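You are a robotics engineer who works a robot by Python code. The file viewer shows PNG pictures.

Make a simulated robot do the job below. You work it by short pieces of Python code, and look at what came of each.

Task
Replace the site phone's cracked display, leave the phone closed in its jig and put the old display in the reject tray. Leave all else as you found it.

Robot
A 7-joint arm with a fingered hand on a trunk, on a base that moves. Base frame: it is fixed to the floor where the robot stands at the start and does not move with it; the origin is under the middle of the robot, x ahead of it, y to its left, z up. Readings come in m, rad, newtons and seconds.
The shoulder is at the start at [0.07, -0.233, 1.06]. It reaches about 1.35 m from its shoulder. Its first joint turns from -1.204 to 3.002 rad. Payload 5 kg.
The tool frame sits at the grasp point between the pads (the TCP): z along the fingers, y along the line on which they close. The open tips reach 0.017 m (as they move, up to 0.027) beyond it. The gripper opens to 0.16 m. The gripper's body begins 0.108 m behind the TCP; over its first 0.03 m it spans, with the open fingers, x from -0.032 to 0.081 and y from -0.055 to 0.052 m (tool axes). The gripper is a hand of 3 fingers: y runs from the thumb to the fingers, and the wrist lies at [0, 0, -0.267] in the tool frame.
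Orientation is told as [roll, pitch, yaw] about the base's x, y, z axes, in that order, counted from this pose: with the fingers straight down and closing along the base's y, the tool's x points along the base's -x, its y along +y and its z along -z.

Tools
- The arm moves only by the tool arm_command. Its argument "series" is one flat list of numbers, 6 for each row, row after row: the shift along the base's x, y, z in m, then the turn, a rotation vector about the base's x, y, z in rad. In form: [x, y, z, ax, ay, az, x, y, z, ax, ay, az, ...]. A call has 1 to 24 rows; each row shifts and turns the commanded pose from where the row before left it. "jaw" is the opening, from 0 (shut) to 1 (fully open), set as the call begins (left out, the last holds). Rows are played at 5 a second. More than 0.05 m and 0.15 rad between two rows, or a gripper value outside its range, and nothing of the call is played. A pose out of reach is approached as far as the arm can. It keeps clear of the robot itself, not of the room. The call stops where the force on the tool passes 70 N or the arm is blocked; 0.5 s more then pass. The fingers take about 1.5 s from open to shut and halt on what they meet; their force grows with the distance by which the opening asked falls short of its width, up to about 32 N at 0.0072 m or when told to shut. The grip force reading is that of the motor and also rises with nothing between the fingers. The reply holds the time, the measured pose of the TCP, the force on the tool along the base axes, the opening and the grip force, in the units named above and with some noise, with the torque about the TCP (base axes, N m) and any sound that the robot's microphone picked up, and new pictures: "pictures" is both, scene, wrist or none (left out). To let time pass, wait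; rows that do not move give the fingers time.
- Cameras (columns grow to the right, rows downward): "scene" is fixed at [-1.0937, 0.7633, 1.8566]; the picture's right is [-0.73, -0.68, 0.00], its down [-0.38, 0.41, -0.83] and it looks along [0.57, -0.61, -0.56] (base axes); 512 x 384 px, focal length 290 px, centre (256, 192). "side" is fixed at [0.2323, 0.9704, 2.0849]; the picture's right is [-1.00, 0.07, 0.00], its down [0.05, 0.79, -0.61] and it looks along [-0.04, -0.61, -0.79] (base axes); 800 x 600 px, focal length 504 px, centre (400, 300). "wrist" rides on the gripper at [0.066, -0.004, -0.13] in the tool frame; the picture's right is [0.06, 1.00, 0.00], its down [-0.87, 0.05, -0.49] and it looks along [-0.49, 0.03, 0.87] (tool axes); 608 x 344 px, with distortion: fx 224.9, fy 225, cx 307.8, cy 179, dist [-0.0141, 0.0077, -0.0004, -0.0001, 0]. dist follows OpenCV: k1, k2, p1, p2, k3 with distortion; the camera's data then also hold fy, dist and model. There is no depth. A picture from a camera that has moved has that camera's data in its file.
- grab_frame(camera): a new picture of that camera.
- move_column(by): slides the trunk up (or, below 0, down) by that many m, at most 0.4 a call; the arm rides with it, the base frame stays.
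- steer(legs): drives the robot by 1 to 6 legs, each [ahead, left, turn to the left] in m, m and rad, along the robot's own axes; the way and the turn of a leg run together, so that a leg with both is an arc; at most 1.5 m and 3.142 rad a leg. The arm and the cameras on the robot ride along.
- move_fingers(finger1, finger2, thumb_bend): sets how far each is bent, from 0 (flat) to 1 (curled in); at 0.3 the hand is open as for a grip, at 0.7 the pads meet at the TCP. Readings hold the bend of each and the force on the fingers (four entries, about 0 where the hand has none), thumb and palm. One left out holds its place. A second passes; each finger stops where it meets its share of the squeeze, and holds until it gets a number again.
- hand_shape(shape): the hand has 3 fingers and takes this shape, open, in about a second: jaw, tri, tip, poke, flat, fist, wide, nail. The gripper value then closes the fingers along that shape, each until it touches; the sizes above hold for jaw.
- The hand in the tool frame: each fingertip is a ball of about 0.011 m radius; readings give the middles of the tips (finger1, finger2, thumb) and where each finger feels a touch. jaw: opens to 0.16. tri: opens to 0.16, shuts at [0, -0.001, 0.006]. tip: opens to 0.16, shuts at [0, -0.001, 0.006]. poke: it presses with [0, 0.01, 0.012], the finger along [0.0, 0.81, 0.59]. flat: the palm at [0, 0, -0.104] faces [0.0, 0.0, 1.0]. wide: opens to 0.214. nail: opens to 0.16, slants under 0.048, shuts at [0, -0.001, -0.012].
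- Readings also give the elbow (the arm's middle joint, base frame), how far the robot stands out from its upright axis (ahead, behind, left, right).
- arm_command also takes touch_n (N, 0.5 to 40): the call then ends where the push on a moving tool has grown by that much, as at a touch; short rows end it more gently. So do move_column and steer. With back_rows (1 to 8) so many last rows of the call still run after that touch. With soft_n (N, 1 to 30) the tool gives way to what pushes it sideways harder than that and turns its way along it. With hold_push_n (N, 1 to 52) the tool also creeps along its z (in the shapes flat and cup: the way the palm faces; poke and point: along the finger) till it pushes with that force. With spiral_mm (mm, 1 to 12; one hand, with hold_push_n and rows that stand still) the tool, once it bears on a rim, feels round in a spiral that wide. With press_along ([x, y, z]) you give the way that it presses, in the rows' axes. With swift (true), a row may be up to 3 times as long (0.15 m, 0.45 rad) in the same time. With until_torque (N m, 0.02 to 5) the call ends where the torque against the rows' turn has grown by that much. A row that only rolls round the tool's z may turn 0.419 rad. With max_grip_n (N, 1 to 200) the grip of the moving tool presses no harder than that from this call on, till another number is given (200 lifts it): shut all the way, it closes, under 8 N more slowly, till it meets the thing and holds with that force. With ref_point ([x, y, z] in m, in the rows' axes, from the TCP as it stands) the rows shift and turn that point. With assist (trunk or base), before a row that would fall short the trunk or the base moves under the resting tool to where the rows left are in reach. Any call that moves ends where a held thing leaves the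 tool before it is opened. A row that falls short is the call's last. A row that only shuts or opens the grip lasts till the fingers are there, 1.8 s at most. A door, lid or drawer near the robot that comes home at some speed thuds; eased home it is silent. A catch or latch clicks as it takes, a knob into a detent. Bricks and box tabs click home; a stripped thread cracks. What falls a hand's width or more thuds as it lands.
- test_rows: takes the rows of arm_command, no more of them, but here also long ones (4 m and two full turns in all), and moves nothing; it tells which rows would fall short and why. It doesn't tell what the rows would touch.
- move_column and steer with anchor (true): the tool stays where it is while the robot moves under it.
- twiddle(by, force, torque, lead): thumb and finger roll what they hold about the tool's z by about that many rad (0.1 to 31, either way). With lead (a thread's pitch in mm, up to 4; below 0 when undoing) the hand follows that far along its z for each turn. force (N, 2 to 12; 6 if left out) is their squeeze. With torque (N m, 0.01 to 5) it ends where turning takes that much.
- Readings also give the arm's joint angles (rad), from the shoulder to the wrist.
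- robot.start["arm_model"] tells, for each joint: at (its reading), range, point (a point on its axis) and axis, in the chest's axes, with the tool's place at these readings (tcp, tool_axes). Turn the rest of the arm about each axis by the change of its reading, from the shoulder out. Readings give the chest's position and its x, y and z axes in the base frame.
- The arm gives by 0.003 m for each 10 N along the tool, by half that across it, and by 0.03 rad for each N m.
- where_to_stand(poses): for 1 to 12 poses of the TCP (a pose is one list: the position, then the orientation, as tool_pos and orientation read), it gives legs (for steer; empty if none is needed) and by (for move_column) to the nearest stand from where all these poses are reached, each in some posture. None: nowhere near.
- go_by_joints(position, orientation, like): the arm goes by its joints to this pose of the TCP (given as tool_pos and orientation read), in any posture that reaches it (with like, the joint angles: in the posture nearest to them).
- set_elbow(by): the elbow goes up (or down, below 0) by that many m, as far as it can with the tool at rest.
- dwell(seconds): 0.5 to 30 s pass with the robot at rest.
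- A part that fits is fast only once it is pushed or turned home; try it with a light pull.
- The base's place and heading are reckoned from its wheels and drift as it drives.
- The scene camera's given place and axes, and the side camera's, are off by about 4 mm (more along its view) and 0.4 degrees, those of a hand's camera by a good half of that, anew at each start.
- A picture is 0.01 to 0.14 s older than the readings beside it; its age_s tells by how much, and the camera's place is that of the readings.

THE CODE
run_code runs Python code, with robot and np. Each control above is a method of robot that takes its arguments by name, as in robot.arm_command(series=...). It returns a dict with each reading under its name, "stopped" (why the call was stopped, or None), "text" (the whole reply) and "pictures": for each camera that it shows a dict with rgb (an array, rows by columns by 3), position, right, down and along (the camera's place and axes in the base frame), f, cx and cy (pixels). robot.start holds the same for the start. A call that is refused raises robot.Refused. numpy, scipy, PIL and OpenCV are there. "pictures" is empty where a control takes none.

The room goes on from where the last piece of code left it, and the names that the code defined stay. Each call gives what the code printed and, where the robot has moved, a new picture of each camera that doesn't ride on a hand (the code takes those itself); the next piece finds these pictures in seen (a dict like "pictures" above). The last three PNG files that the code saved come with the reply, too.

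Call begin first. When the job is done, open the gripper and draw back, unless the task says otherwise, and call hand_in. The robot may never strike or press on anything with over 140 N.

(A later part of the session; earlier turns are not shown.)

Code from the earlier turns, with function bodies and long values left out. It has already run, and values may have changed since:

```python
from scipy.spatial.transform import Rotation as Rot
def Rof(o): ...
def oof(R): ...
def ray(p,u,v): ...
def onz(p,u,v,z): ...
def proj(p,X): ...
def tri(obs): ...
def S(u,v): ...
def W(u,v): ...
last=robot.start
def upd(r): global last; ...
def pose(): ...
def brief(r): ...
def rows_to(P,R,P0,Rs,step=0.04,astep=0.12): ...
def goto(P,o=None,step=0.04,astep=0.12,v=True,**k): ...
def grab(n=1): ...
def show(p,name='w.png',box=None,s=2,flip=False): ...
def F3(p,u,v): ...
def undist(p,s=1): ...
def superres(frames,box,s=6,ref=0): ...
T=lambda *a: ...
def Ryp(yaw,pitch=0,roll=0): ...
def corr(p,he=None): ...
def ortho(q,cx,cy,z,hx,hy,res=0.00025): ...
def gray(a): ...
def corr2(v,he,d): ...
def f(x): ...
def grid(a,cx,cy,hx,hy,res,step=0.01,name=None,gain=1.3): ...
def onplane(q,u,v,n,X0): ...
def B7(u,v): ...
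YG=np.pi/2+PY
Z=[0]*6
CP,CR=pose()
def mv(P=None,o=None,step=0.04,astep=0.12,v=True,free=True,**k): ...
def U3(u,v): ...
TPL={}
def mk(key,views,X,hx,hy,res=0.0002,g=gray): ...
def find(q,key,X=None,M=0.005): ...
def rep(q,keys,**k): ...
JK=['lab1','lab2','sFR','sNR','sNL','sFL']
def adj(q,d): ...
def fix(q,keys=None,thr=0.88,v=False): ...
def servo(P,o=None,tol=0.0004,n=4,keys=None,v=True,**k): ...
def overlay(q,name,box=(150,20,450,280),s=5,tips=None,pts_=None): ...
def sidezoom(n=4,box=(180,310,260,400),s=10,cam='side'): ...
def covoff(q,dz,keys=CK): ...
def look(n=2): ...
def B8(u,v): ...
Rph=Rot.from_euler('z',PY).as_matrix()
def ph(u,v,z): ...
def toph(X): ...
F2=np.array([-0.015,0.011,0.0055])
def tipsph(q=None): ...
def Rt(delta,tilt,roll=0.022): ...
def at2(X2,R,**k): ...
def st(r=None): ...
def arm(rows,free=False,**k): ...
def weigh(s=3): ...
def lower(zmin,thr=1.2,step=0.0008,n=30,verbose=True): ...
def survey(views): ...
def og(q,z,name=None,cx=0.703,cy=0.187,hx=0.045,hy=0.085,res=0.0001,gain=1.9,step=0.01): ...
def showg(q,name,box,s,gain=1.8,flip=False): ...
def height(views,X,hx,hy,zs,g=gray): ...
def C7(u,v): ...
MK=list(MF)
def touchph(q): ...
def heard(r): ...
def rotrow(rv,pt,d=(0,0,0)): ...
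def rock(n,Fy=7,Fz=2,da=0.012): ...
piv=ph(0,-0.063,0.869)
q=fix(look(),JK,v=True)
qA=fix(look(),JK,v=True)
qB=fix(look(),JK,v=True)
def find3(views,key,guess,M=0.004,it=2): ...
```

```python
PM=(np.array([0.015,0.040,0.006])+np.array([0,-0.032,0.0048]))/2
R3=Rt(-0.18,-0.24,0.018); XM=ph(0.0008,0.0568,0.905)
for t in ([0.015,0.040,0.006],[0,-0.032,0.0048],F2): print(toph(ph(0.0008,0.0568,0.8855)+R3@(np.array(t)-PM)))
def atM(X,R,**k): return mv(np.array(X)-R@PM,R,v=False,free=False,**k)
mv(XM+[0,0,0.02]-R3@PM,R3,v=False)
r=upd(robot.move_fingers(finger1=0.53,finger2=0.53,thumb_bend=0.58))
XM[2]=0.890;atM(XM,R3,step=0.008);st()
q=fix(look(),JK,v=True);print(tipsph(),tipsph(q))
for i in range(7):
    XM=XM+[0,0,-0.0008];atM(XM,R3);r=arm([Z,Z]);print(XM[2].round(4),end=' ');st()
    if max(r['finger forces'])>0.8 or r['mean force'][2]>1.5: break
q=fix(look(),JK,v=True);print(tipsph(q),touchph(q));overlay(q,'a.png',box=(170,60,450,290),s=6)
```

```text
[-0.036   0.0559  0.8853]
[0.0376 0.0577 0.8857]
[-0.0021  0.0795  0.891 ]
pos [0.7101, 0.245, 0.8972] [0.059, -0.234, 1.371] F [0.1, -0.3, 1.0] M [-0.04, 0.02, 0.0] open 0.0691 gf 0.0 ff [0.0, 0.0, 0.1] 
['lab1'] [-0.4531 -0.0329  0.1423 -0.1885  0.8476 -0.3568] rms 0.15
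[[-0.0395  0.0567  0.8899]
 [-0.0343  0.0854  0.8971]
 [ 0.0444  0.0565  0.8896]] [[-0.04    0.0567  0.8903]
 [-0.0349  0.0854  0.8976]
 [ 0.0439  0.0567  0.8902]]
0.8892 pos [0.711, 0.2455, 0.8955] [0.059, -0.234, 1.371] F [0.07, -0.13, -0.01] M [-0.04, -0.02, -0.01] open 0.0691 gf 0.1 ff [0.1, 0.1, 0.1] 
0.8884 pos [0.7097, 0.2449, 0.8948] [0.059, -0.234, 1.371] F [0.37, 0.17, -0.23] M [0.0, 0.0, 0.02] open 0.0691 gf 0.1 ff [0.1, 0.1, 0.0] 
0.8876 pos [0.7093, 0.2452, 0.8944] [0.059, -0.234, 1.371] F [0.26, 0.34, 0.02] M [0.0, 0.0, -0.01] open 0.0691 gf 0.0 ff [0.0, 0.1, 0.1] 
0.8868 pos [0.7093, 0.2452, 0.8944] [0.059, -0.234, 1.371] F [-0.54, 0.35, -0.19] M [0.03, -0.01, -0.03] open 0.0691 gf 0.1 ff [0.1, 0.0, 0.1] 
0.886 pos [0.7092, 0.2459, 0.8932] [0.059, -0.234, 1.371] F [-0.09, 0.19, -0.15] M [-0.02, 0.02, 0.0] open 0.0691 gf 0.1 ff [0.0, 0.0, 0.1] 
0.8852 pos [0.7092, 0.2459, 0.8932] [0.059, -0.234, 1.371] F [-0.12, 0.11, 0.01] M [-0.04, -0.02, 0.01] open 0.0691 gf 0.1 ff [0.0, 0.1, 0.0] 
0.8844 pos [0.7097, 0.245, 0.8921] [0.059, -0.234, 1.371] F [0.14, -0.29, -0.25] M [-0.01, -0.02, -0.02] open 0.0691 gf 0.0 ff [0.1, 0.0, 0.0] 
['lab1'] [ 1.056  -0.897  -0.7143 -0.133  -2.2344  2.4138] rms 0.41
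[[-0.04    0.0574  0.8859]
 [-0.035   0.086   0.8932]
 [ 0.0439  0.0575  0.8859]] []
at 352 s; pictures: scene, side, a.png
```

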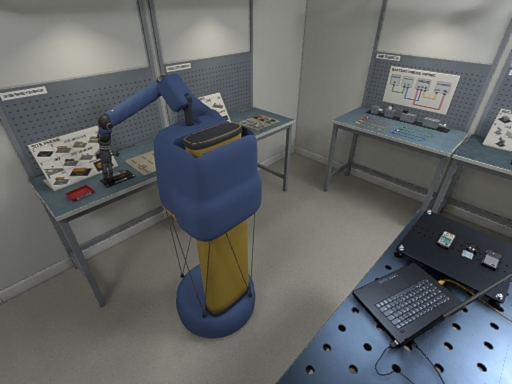

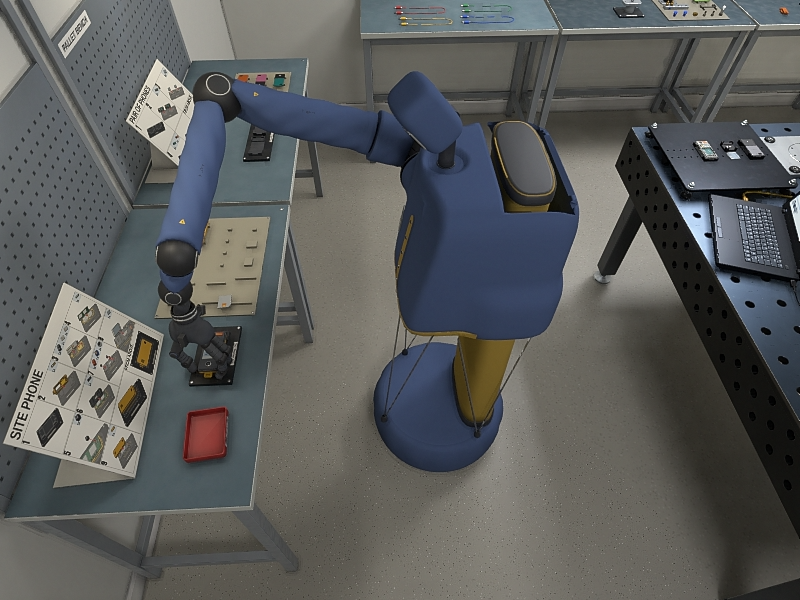

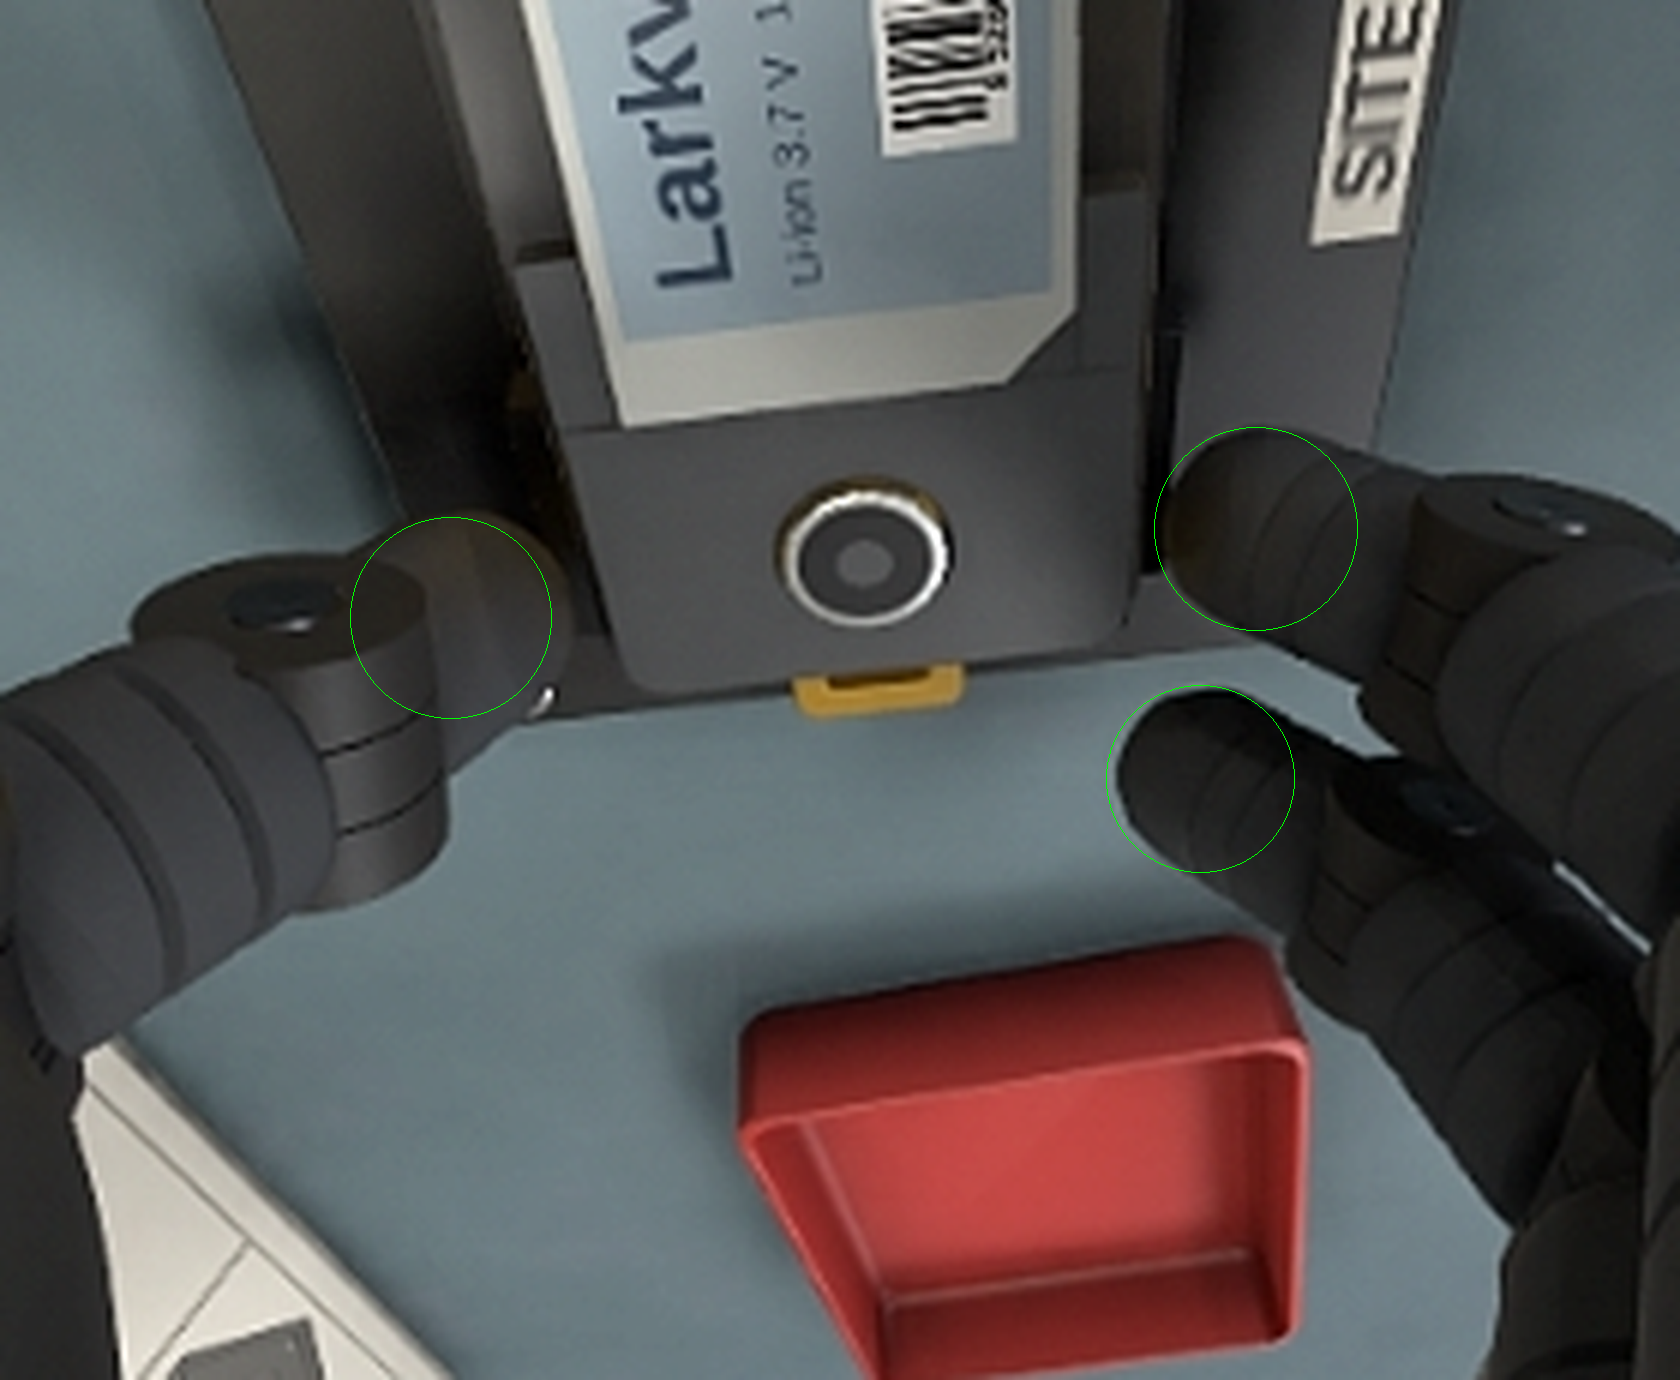

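```python
XM=XM+[0,-0.0006,-0.0005];atM(XM,R3);st()
r=arm([Z]*10,jaw=0.0,max_grip_n=7);st();print(r['bend'],r['fingertips'],r.get('touch'))
q=fix(look(),JK,v=True);print(tipsph(q),touchph(q));overlay(q,'a.png',box=(170,60,450,290),s=6)
```

```text
pos [0.7092, 0.244, 0.8904] [0.059, -0.234, 1.371] F [0.7, -0.2, 0.1] M [0.02, 0.04, 0.0] open 0.0691 gf 0.0 ff [0.0, 0.0, 0.1] 
pos [0.7093, 0.2439, 0.8909] [0.06, -0.237, 1.372] F [-0.04, -0.05, 1.13] M [0.04, 0.06, 0.05] open 0.0414 gf 6.9 ff [1.9, 4.9, 5.5] 
[0.56, 0.66, 0.58] [[0.0143, 0.0393, 0.0056], [-0.0152, 0.0184, 0.0063], [-0.0001, -0.0351, 0.0048]] [[0.0154, 0.032, 0.01], [-0.0135, 0.016, 0.0184], [0.0021, -0.0249, 0.0057]]
['lab1'] [ 0.085  -0.5489 -0.2632 -0.2666 -0.6564  1.1665] rms 0.19
[[-0.0356  0.0559  0.8856]
 [-0.0099  0.0808  0.8906]
 [ 0.0402  0.0572  0.8853]] [array([-0.0287,  0.0547,  0.8806]), array([-0.008 ,  0.0817,  0.8783]), array([0.0298, 0.057 , 0.8845])]
at 356 s; pictures: scene, side, a.png
```

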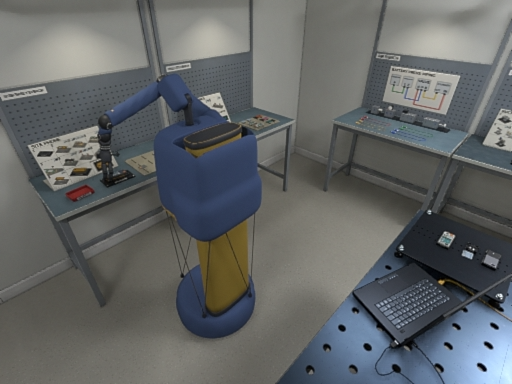

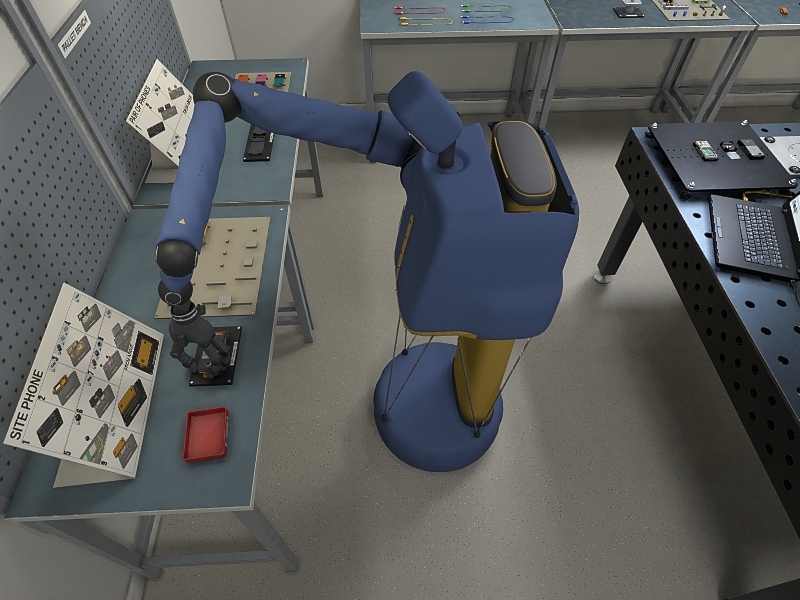

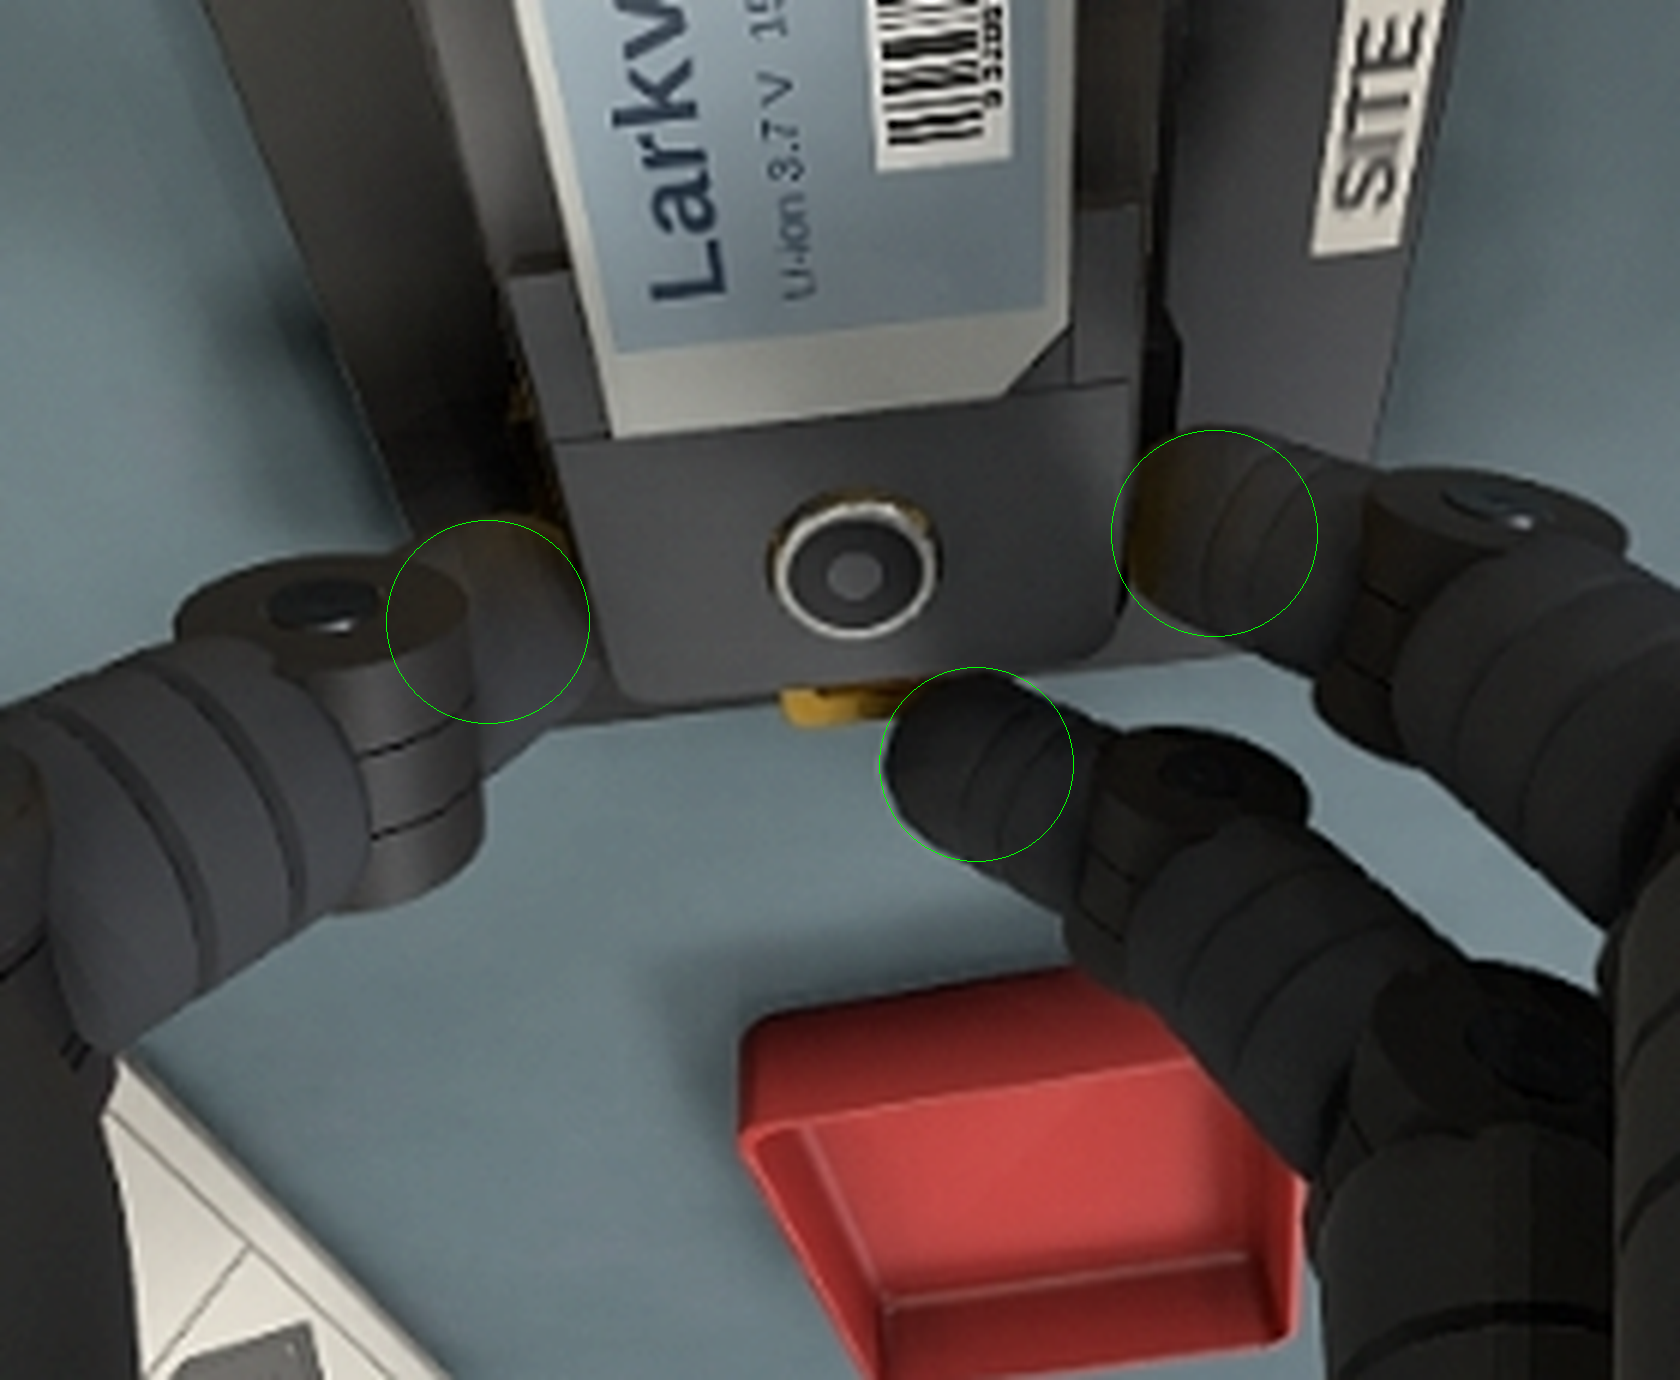

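```python
def pinchmid(): 
    t=np.array(last['fingertips']);return CP+CR@((t[0]+t[2])/2)
def info(): 
    r=last;st();print('   ',r['bend'],r['fingertips'],r.get('touch'))
for i in range(3):
    r=arm([rotrow(Rph@np.array([0.025,0,0]),pinchmid()),Z,Z,Z]);info()
    if r['bend'][1]>0.70: break
r=arm([Z]*6,jaw=0.0,max_grip_n=32);info()
q=fix(look(),JK,v=True);print(tipsph(q),touchph(q));overlay(q,'a.png',box=(170,0,450,290),s=5);sidezoom().save('b.png')
```

```text
pos [0.7093, 0.2436, 0.8909] [0.068, -0.255, 1.368] F [0.46, -0.16, 1.86] M [-0.06, 0.06, 0.09] open 0.0407 gf 6.4 ff [2.4, 3.9, 6.1] 
    [0.56, 0.66, 0.58] [[0.0143, 0.0393, 0.0056], [-0.0152, 0.0184, 0.0063], [-0.0002, -0.0338, 0.0044]] [[0.0153, 0.0316, 0.0092], [-0.0136, 0.0156, 0.018], [0.0014, -0.0254, 0.0048]]
pos [0.7102, 0.2441, 0.8918] [0.071, -0.279, 1.369] F [0.47, -0.55, 0.2] M [-0.03, 0.06, 0.06] open 0.0407 gf 7.3 ff [2.1, 3.5, 6.0] 
    [0.56, 0.66, 0.58] [[0.0143, 0.0393, 0.0056], [-0.0152, 0.0184, 0.0063], [-0.0002, -0.0338, 0.0044]] [[0.0152, 0.0314, 0.0087], [-0.0139, 0.0158, 0.0195], [0.0016, -0.0252, 0.0046]]
pos [0.7105, 0.2437, 0.8918] [0.077, -0.303, 1.368] F [0.98, 0.54, 0.69] M [0.01, 0.06, 0.08] open 0.0407 gf 7.1 ff [3.5, 3.2, 5.9] 
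    [0.56, 0.66, 0.58] [[0.0143, 0.0393, 0.0056], [-0.0152, 0.0184, 0.0063], [-0.0002, -0.0338, 0.0044]] [[0.0161, 0.033, 0.0106], [-0.0138, 0.0149, 0.0195], [0.0026, -0.0249, 0.0049]]
pos [0.7104, 0.2436, 0.8919] [0.077, -0.306, 1.371] F [0.33, 1.08, 0.94] M [0.04, 0.06, 0.22] open 0.0391 gf 32.5 ff [13.8, 15.1, 28.7] 
    [0.56, 0.66, 0.59] [[0.0149, 0.0381, 0.0058], [-0.0152, 0.0184, 0.0063], [0.0002, -0.0321, 0.0042]] [[0.0136, 0.0316, 0.0077], [-0.013, 0.0158, 0.0193], [-0.0001, -0.0236, 0.0051]]
['lab1'] [-0.3435 -0.6603 -0.1669 -0.427  -0.0102  0.8844] rms 0.2
[[-0.0349  0.0551  0.8843]
 [-0.0104  0.0804  0.8914]
 [ 0.0368  0.0575  0.885 ]] [array([-0.0283,  0.0559,  0.8824]), array([-0.0085,  0.082 ,  0.8782]), array([0.0284, 0.0594, 0.8849])]
at 360 s; pictures: scene, side, a.png, b.png
```

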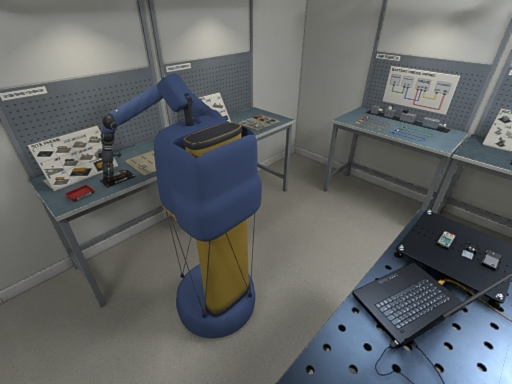

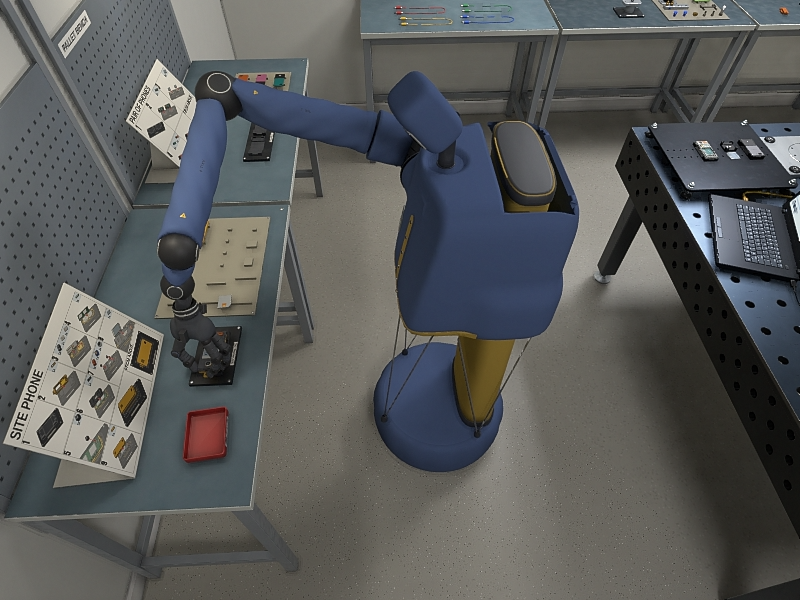

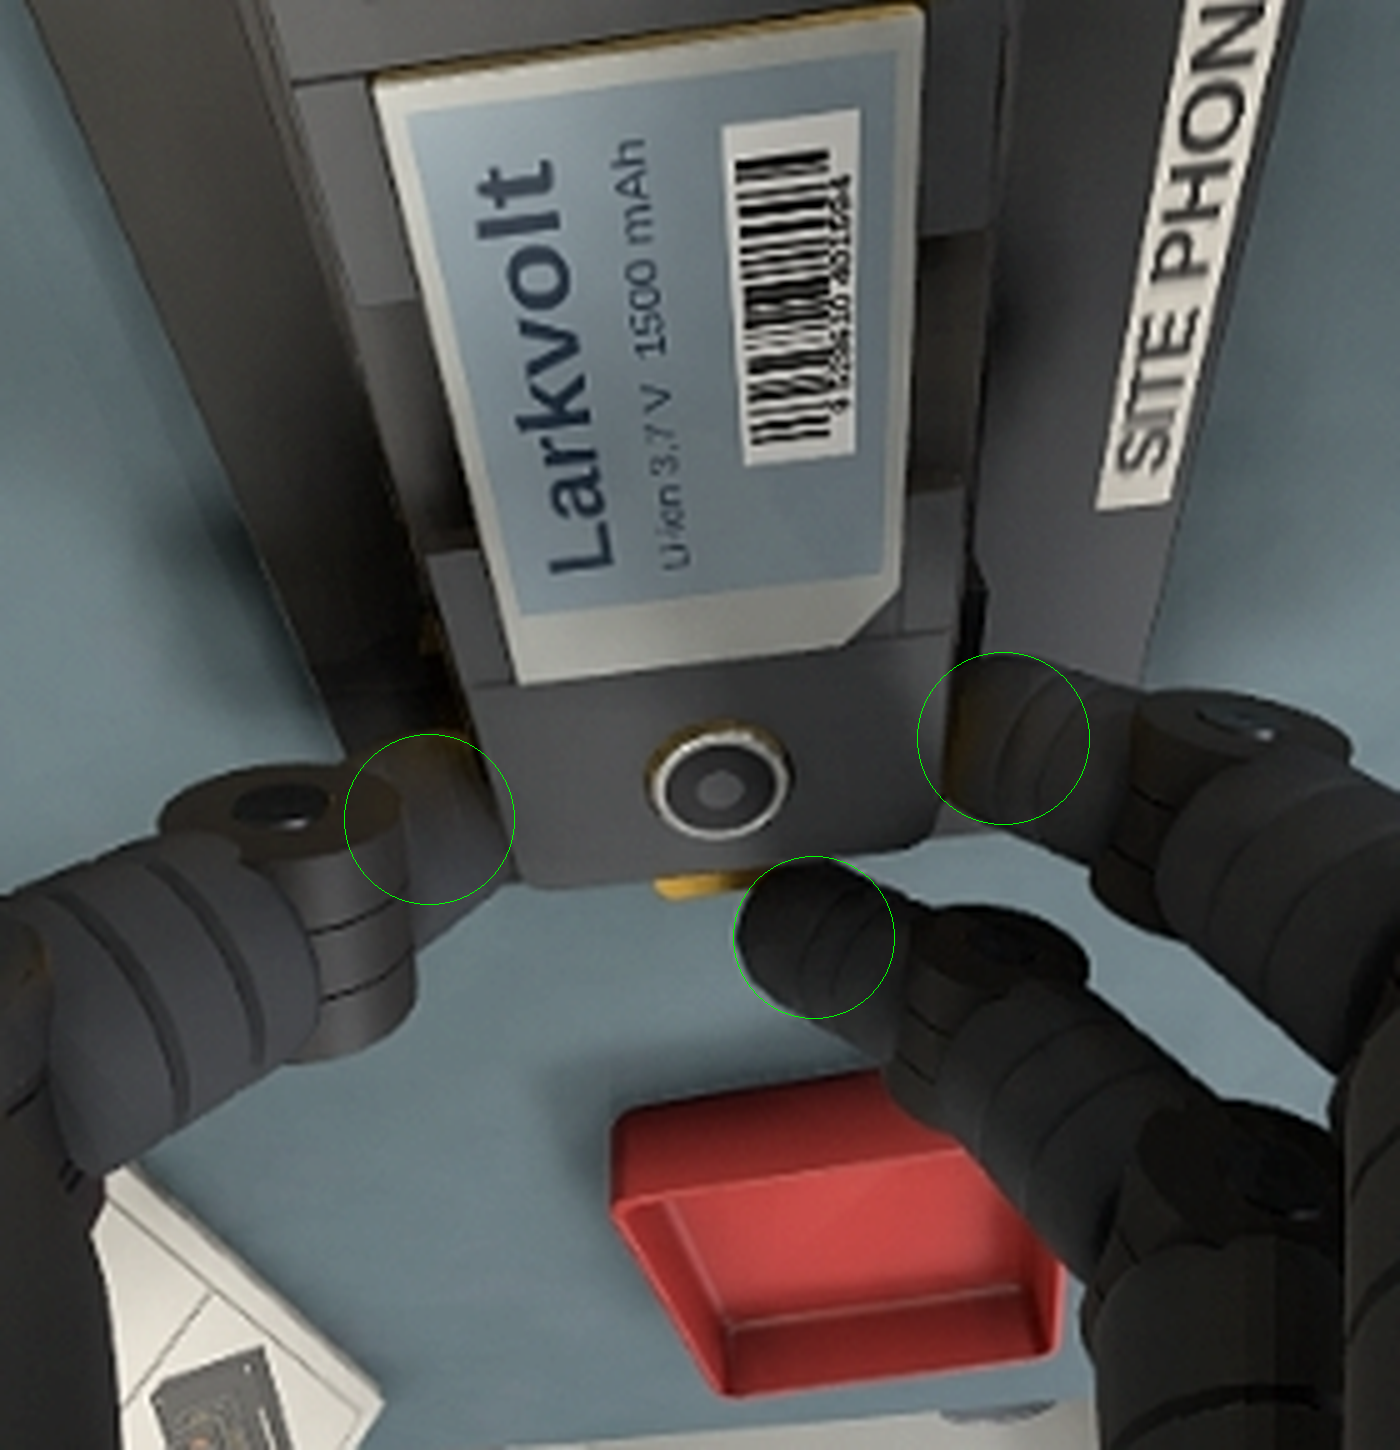

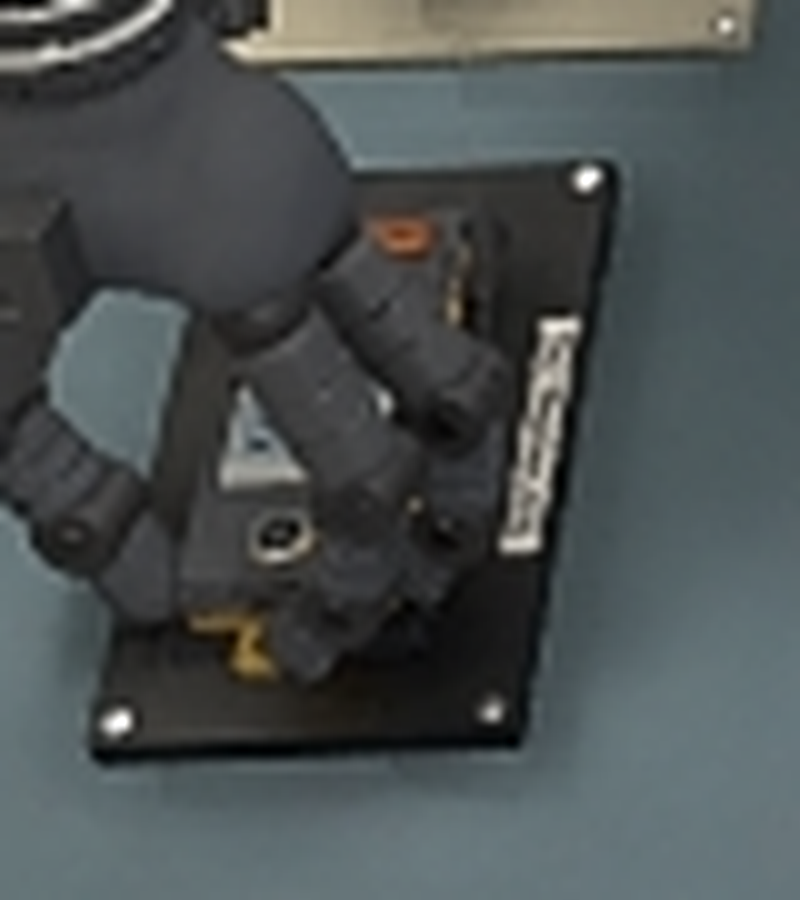

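```python
arm([[0,0,0.0006,0,0,0],Z,Z]);st()
for i in range(12):
    r=arm([list(Rph@np.array([0,-0.0009,0]))+[0,0,0],Z,Z,Z]);st()
    if r['mean force'][1]>8 or heard(r): break
info()
q=fix(look(),JK,v=True);print(tipsph(q),touchph(q));sidezoom().save('b.png')
```

```text
pos [0.7105, 0.2436, 0.8919] [0.077, -0.306, 1.371] F [0.17, 0.63, 0.69] M [0.02, 0.06, 0.25] open 0.0391 gf 31.4 ff [13.8, 15.0, 28.7] 
pos [0.7094, 0.242, 0.8928] [0.077, -0.306, 1.374] F [1.22, 1.64, 0.38] M [0.03, 0.0, 0.23] open 0.0391 gf 31.9 ff [13.3, 15.3, 29.7] 
pos [0.7093, 0.2415, 0.8919] [0.077, -0.306, 1.372] F [0.48, 1.55, 0.47] M [0.02, 0.09, 0.24] open 0.0391 gf 31.5 ff [14.0, 15.5, 29.4] 
pos [0.7098, 0.2409, 0.8921] [0.078, -0.307, 1.372] F [1.42, 1.26, 0.02] M [0.04, 0.06, 0.22] open 0.0391 gf 31.9 ff [13.6, 15.4, 30.0] 
pos [0.7091, 0.2405, 0.8918] [0.078, -0.307, 1.372] F [0.32, 1.98, 0.29] M [0.03, 0.06, 0.25] open 0.039 gf 32.3 ff [13.5, 15.9, 29.3] 
pos [0.7091, 0.2405, 0.8918] [0.078, -0.307, 1.372] F [-0.46, 2.62, 0.73] M [0.02, 0.06, 0.24] open 0.039 gf 32.0 ff [13.7, 15.9, 29.3] 
pos [0.7091, 0.2404, 0.8918] [0.078, -0.307, 1.373] F [-0.15, 4.99, 0.34] M [0.09, 0.03, 0.21] open 0.039 gf 32.1 ff [13.8, 16.3, 29.3] 
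pos [0.7089, 0.2402, 0.8918] [0.078, -0.309, 1.373] F [-0.02, 8.43, -0.03] M [0.11, 0.01, 0.24] open 0.0386 gf 31.5 ff [13.6, 16.7, 29.4] 
pos [0.7089, 0.2402, 0.8918] [0.078, -0.309, 1.373] F [-0.02, 8.43, -0.03] M [0.11, 0.01, 0.24] open 0.0386 gf 31.5 ff [13.6, 16.7, 29.4] 
    [0.57, 0.66, 0.59] [[0.0149, 0.0381, 0.0058], [-0.0152, 0.0184, 0.0063], [0.0002, -0.0321, 0.0042]] [[0.0141, 0.0308, 0.0057], [-0.0136, 0.0158, 0.0189], [0.0008, -0.0243, 0.0048]]
['lab1'] [ 0.1079  0.1551  0.0444  0.1298 -0.0211 -0.2411] rms 0.06
[[-0.035   0.051   0.8847]
 [-0.0105  0.0763  0.892 ]
 [ 0.0367  0.0534  0.8857]] [array([-0.0277,  0.0506,  0.8845]), array([-0.0085,  0.0784,  0.8794]), array([0.0289, 0.0543, 0.8855])]
at 367 s; pictures: scene, side, b.png
```

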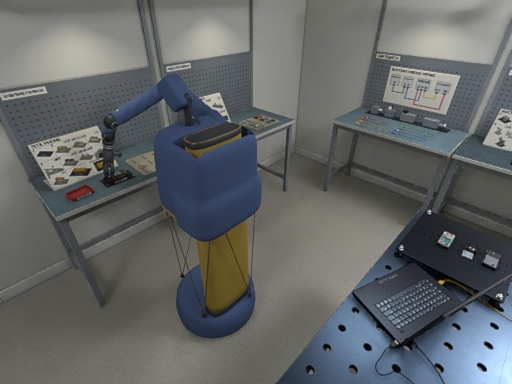

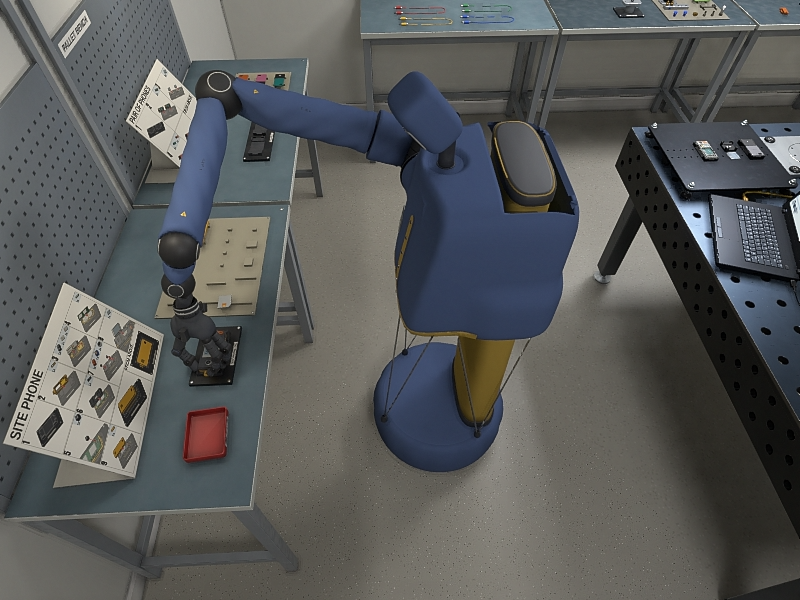

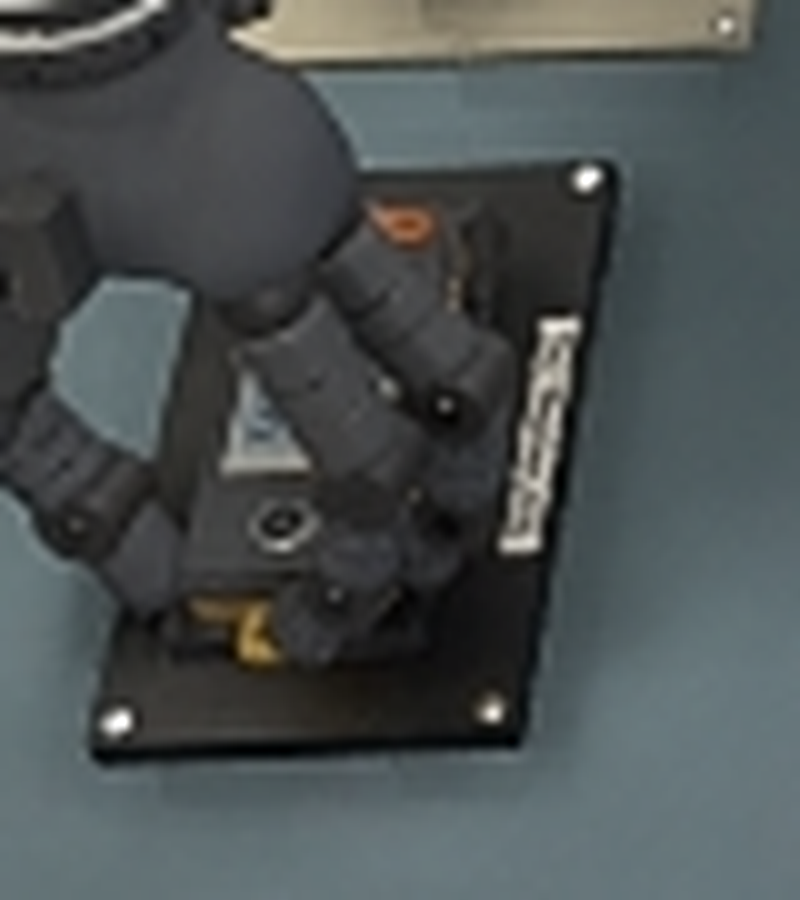

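```python
def rock(n,Fy=10,da=0.01):
    for i in range(n):
        F=np.array(last.get('mean force',last['contact_force']))
        d=np.array([0,np.clip((F[1]-Fy)*0.00015,-0.0006,0.0006),0])
        r=arm([rotrow(Rph@np.array([-da,0,0]),pinchmid(),d),Z,Z,Z]);info()
        if heard(r) or r['stopped'] or min(r['finger forces'][0],r['finger forces'][4])<5: break
rock(5)
q=fix(look(),JK,v=True);print(tipsph(q),touchph(q));overlay(q,'a.png',box=(170,0,450,290),s=5);sidezoom().save('b.png')
```

```text
pos [0.7088, 0.2402, 0.8917] [0.076, -0.303, 1.371] F [0.41, 9.84, -0.05] M [0.15, -0.03, 0.24] open 0.0386 gf 32.2 ff [13.3, 17.1, 29.9] 
    [0.57, 0.66, 0.59] [[0.0149, 0.0381, 0.0058], [-0.0152, 0.0184, 0.0063], [0.0002, -0.0321, 0.0042]] [[0.014, 0.0303, 0.0059], [-0.0144, 0.0164, 0.0194], [0.0006, -0.0237, 0.0049]]
pos [0.709, 0.2404, 0.8917] [0.075, -0.293, 1.375] F [-1.59, 8.51, 0.29] M [0.18, 0.11, 0.21] open 0.0386 gf 32.3 ff [14.4, 17.3, 28.9] 
    [0.56, 0.66, 0.59] [[0.0149, 0.0381, 0.0058], [-0.0152, 0.0184, 0.0063], [0.0002, -0.0321, 0.0042]] [[0.0135, 0.0315, 0.0064], [-0.0142, 0.0155, 0.0187], [0.0008, -0.0246, 0.0051]]
pos [0.709, 0.2405, 0.8916] [0.074, -0.282, 1.373] F [-1.5, 8.52, 0.23] M [0.23, 0.07, 0.25] open 0.0385 gf 31.8 ff [13.9, 17.4, 29.2] 
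    [0.56, 0.66, 0.59] [[0.0149, 0.0381, 0.0058], [-0.0152, 0.0184, 0.0063], [0.0002, -0.0321, 0.0042]] [[0.0129, 0.0309, 0.0066], [-0.0143, 0.0161, 0.0194], [0.0009, -0.0238, 0.0054]]
pos [0.7088, 0.2404, 0.8914] [0.071, -0.272, 1.374] F [-0.14, 9.95, 0.13] M [0.19, 0.14, 0.27] open 0.0386 gf 32.0 ff [13.6, 17.6, 28.9] 
    [0.57, 0.66, 0.59] [[0.0149, 0.0381, 0.0058], [-0.0152, 0.0184, 0.0063], [0.0002, -0.0321, 0.0042]] [[0.013, 0.0307, 0.0066], [-0.0142, 0.016, 0.0196], [0.0011, -0.0246, 0.005]]
pos [0.7086, 0.2405, 0.8913] [0.066, -0.262, 1.375] F [-0.02, 9.69, 1.11] M [0.18, 0.17, 0.28] open 0.0386 gf 31.9 ff [14.1, 17.5, 29.5] 
    [0.57, 0.66, 0.59] [[0.0149, 0.0381, 0.0058], [-0.0152, 0.0184, 0.0063], [0.0002, -0.0321, 0.0042]] [[0.0132, 0.0305, 0.0072], [-0.0144, 0.0161, 0.0193], [-0.0003, -0.0252, 0.005]]
['lab1'] [ 0.265   0.1443 -0.0272  0.1778 -0.3355 -0.0863] rms 0.09
[[-0.0353  0.051   0.8846]
 [-0.0108  0.0766  0.8906]
 [ 0.0364  0.0533  0.8853]] [array([-0.0276,  0.0518,  0.8832]), array([-0.0089,  0.0789,  0.8778]), array([0.0296, 0.0551, 0.8851])]
at 371 s; pictures: scene, side, a.png, b.png
```

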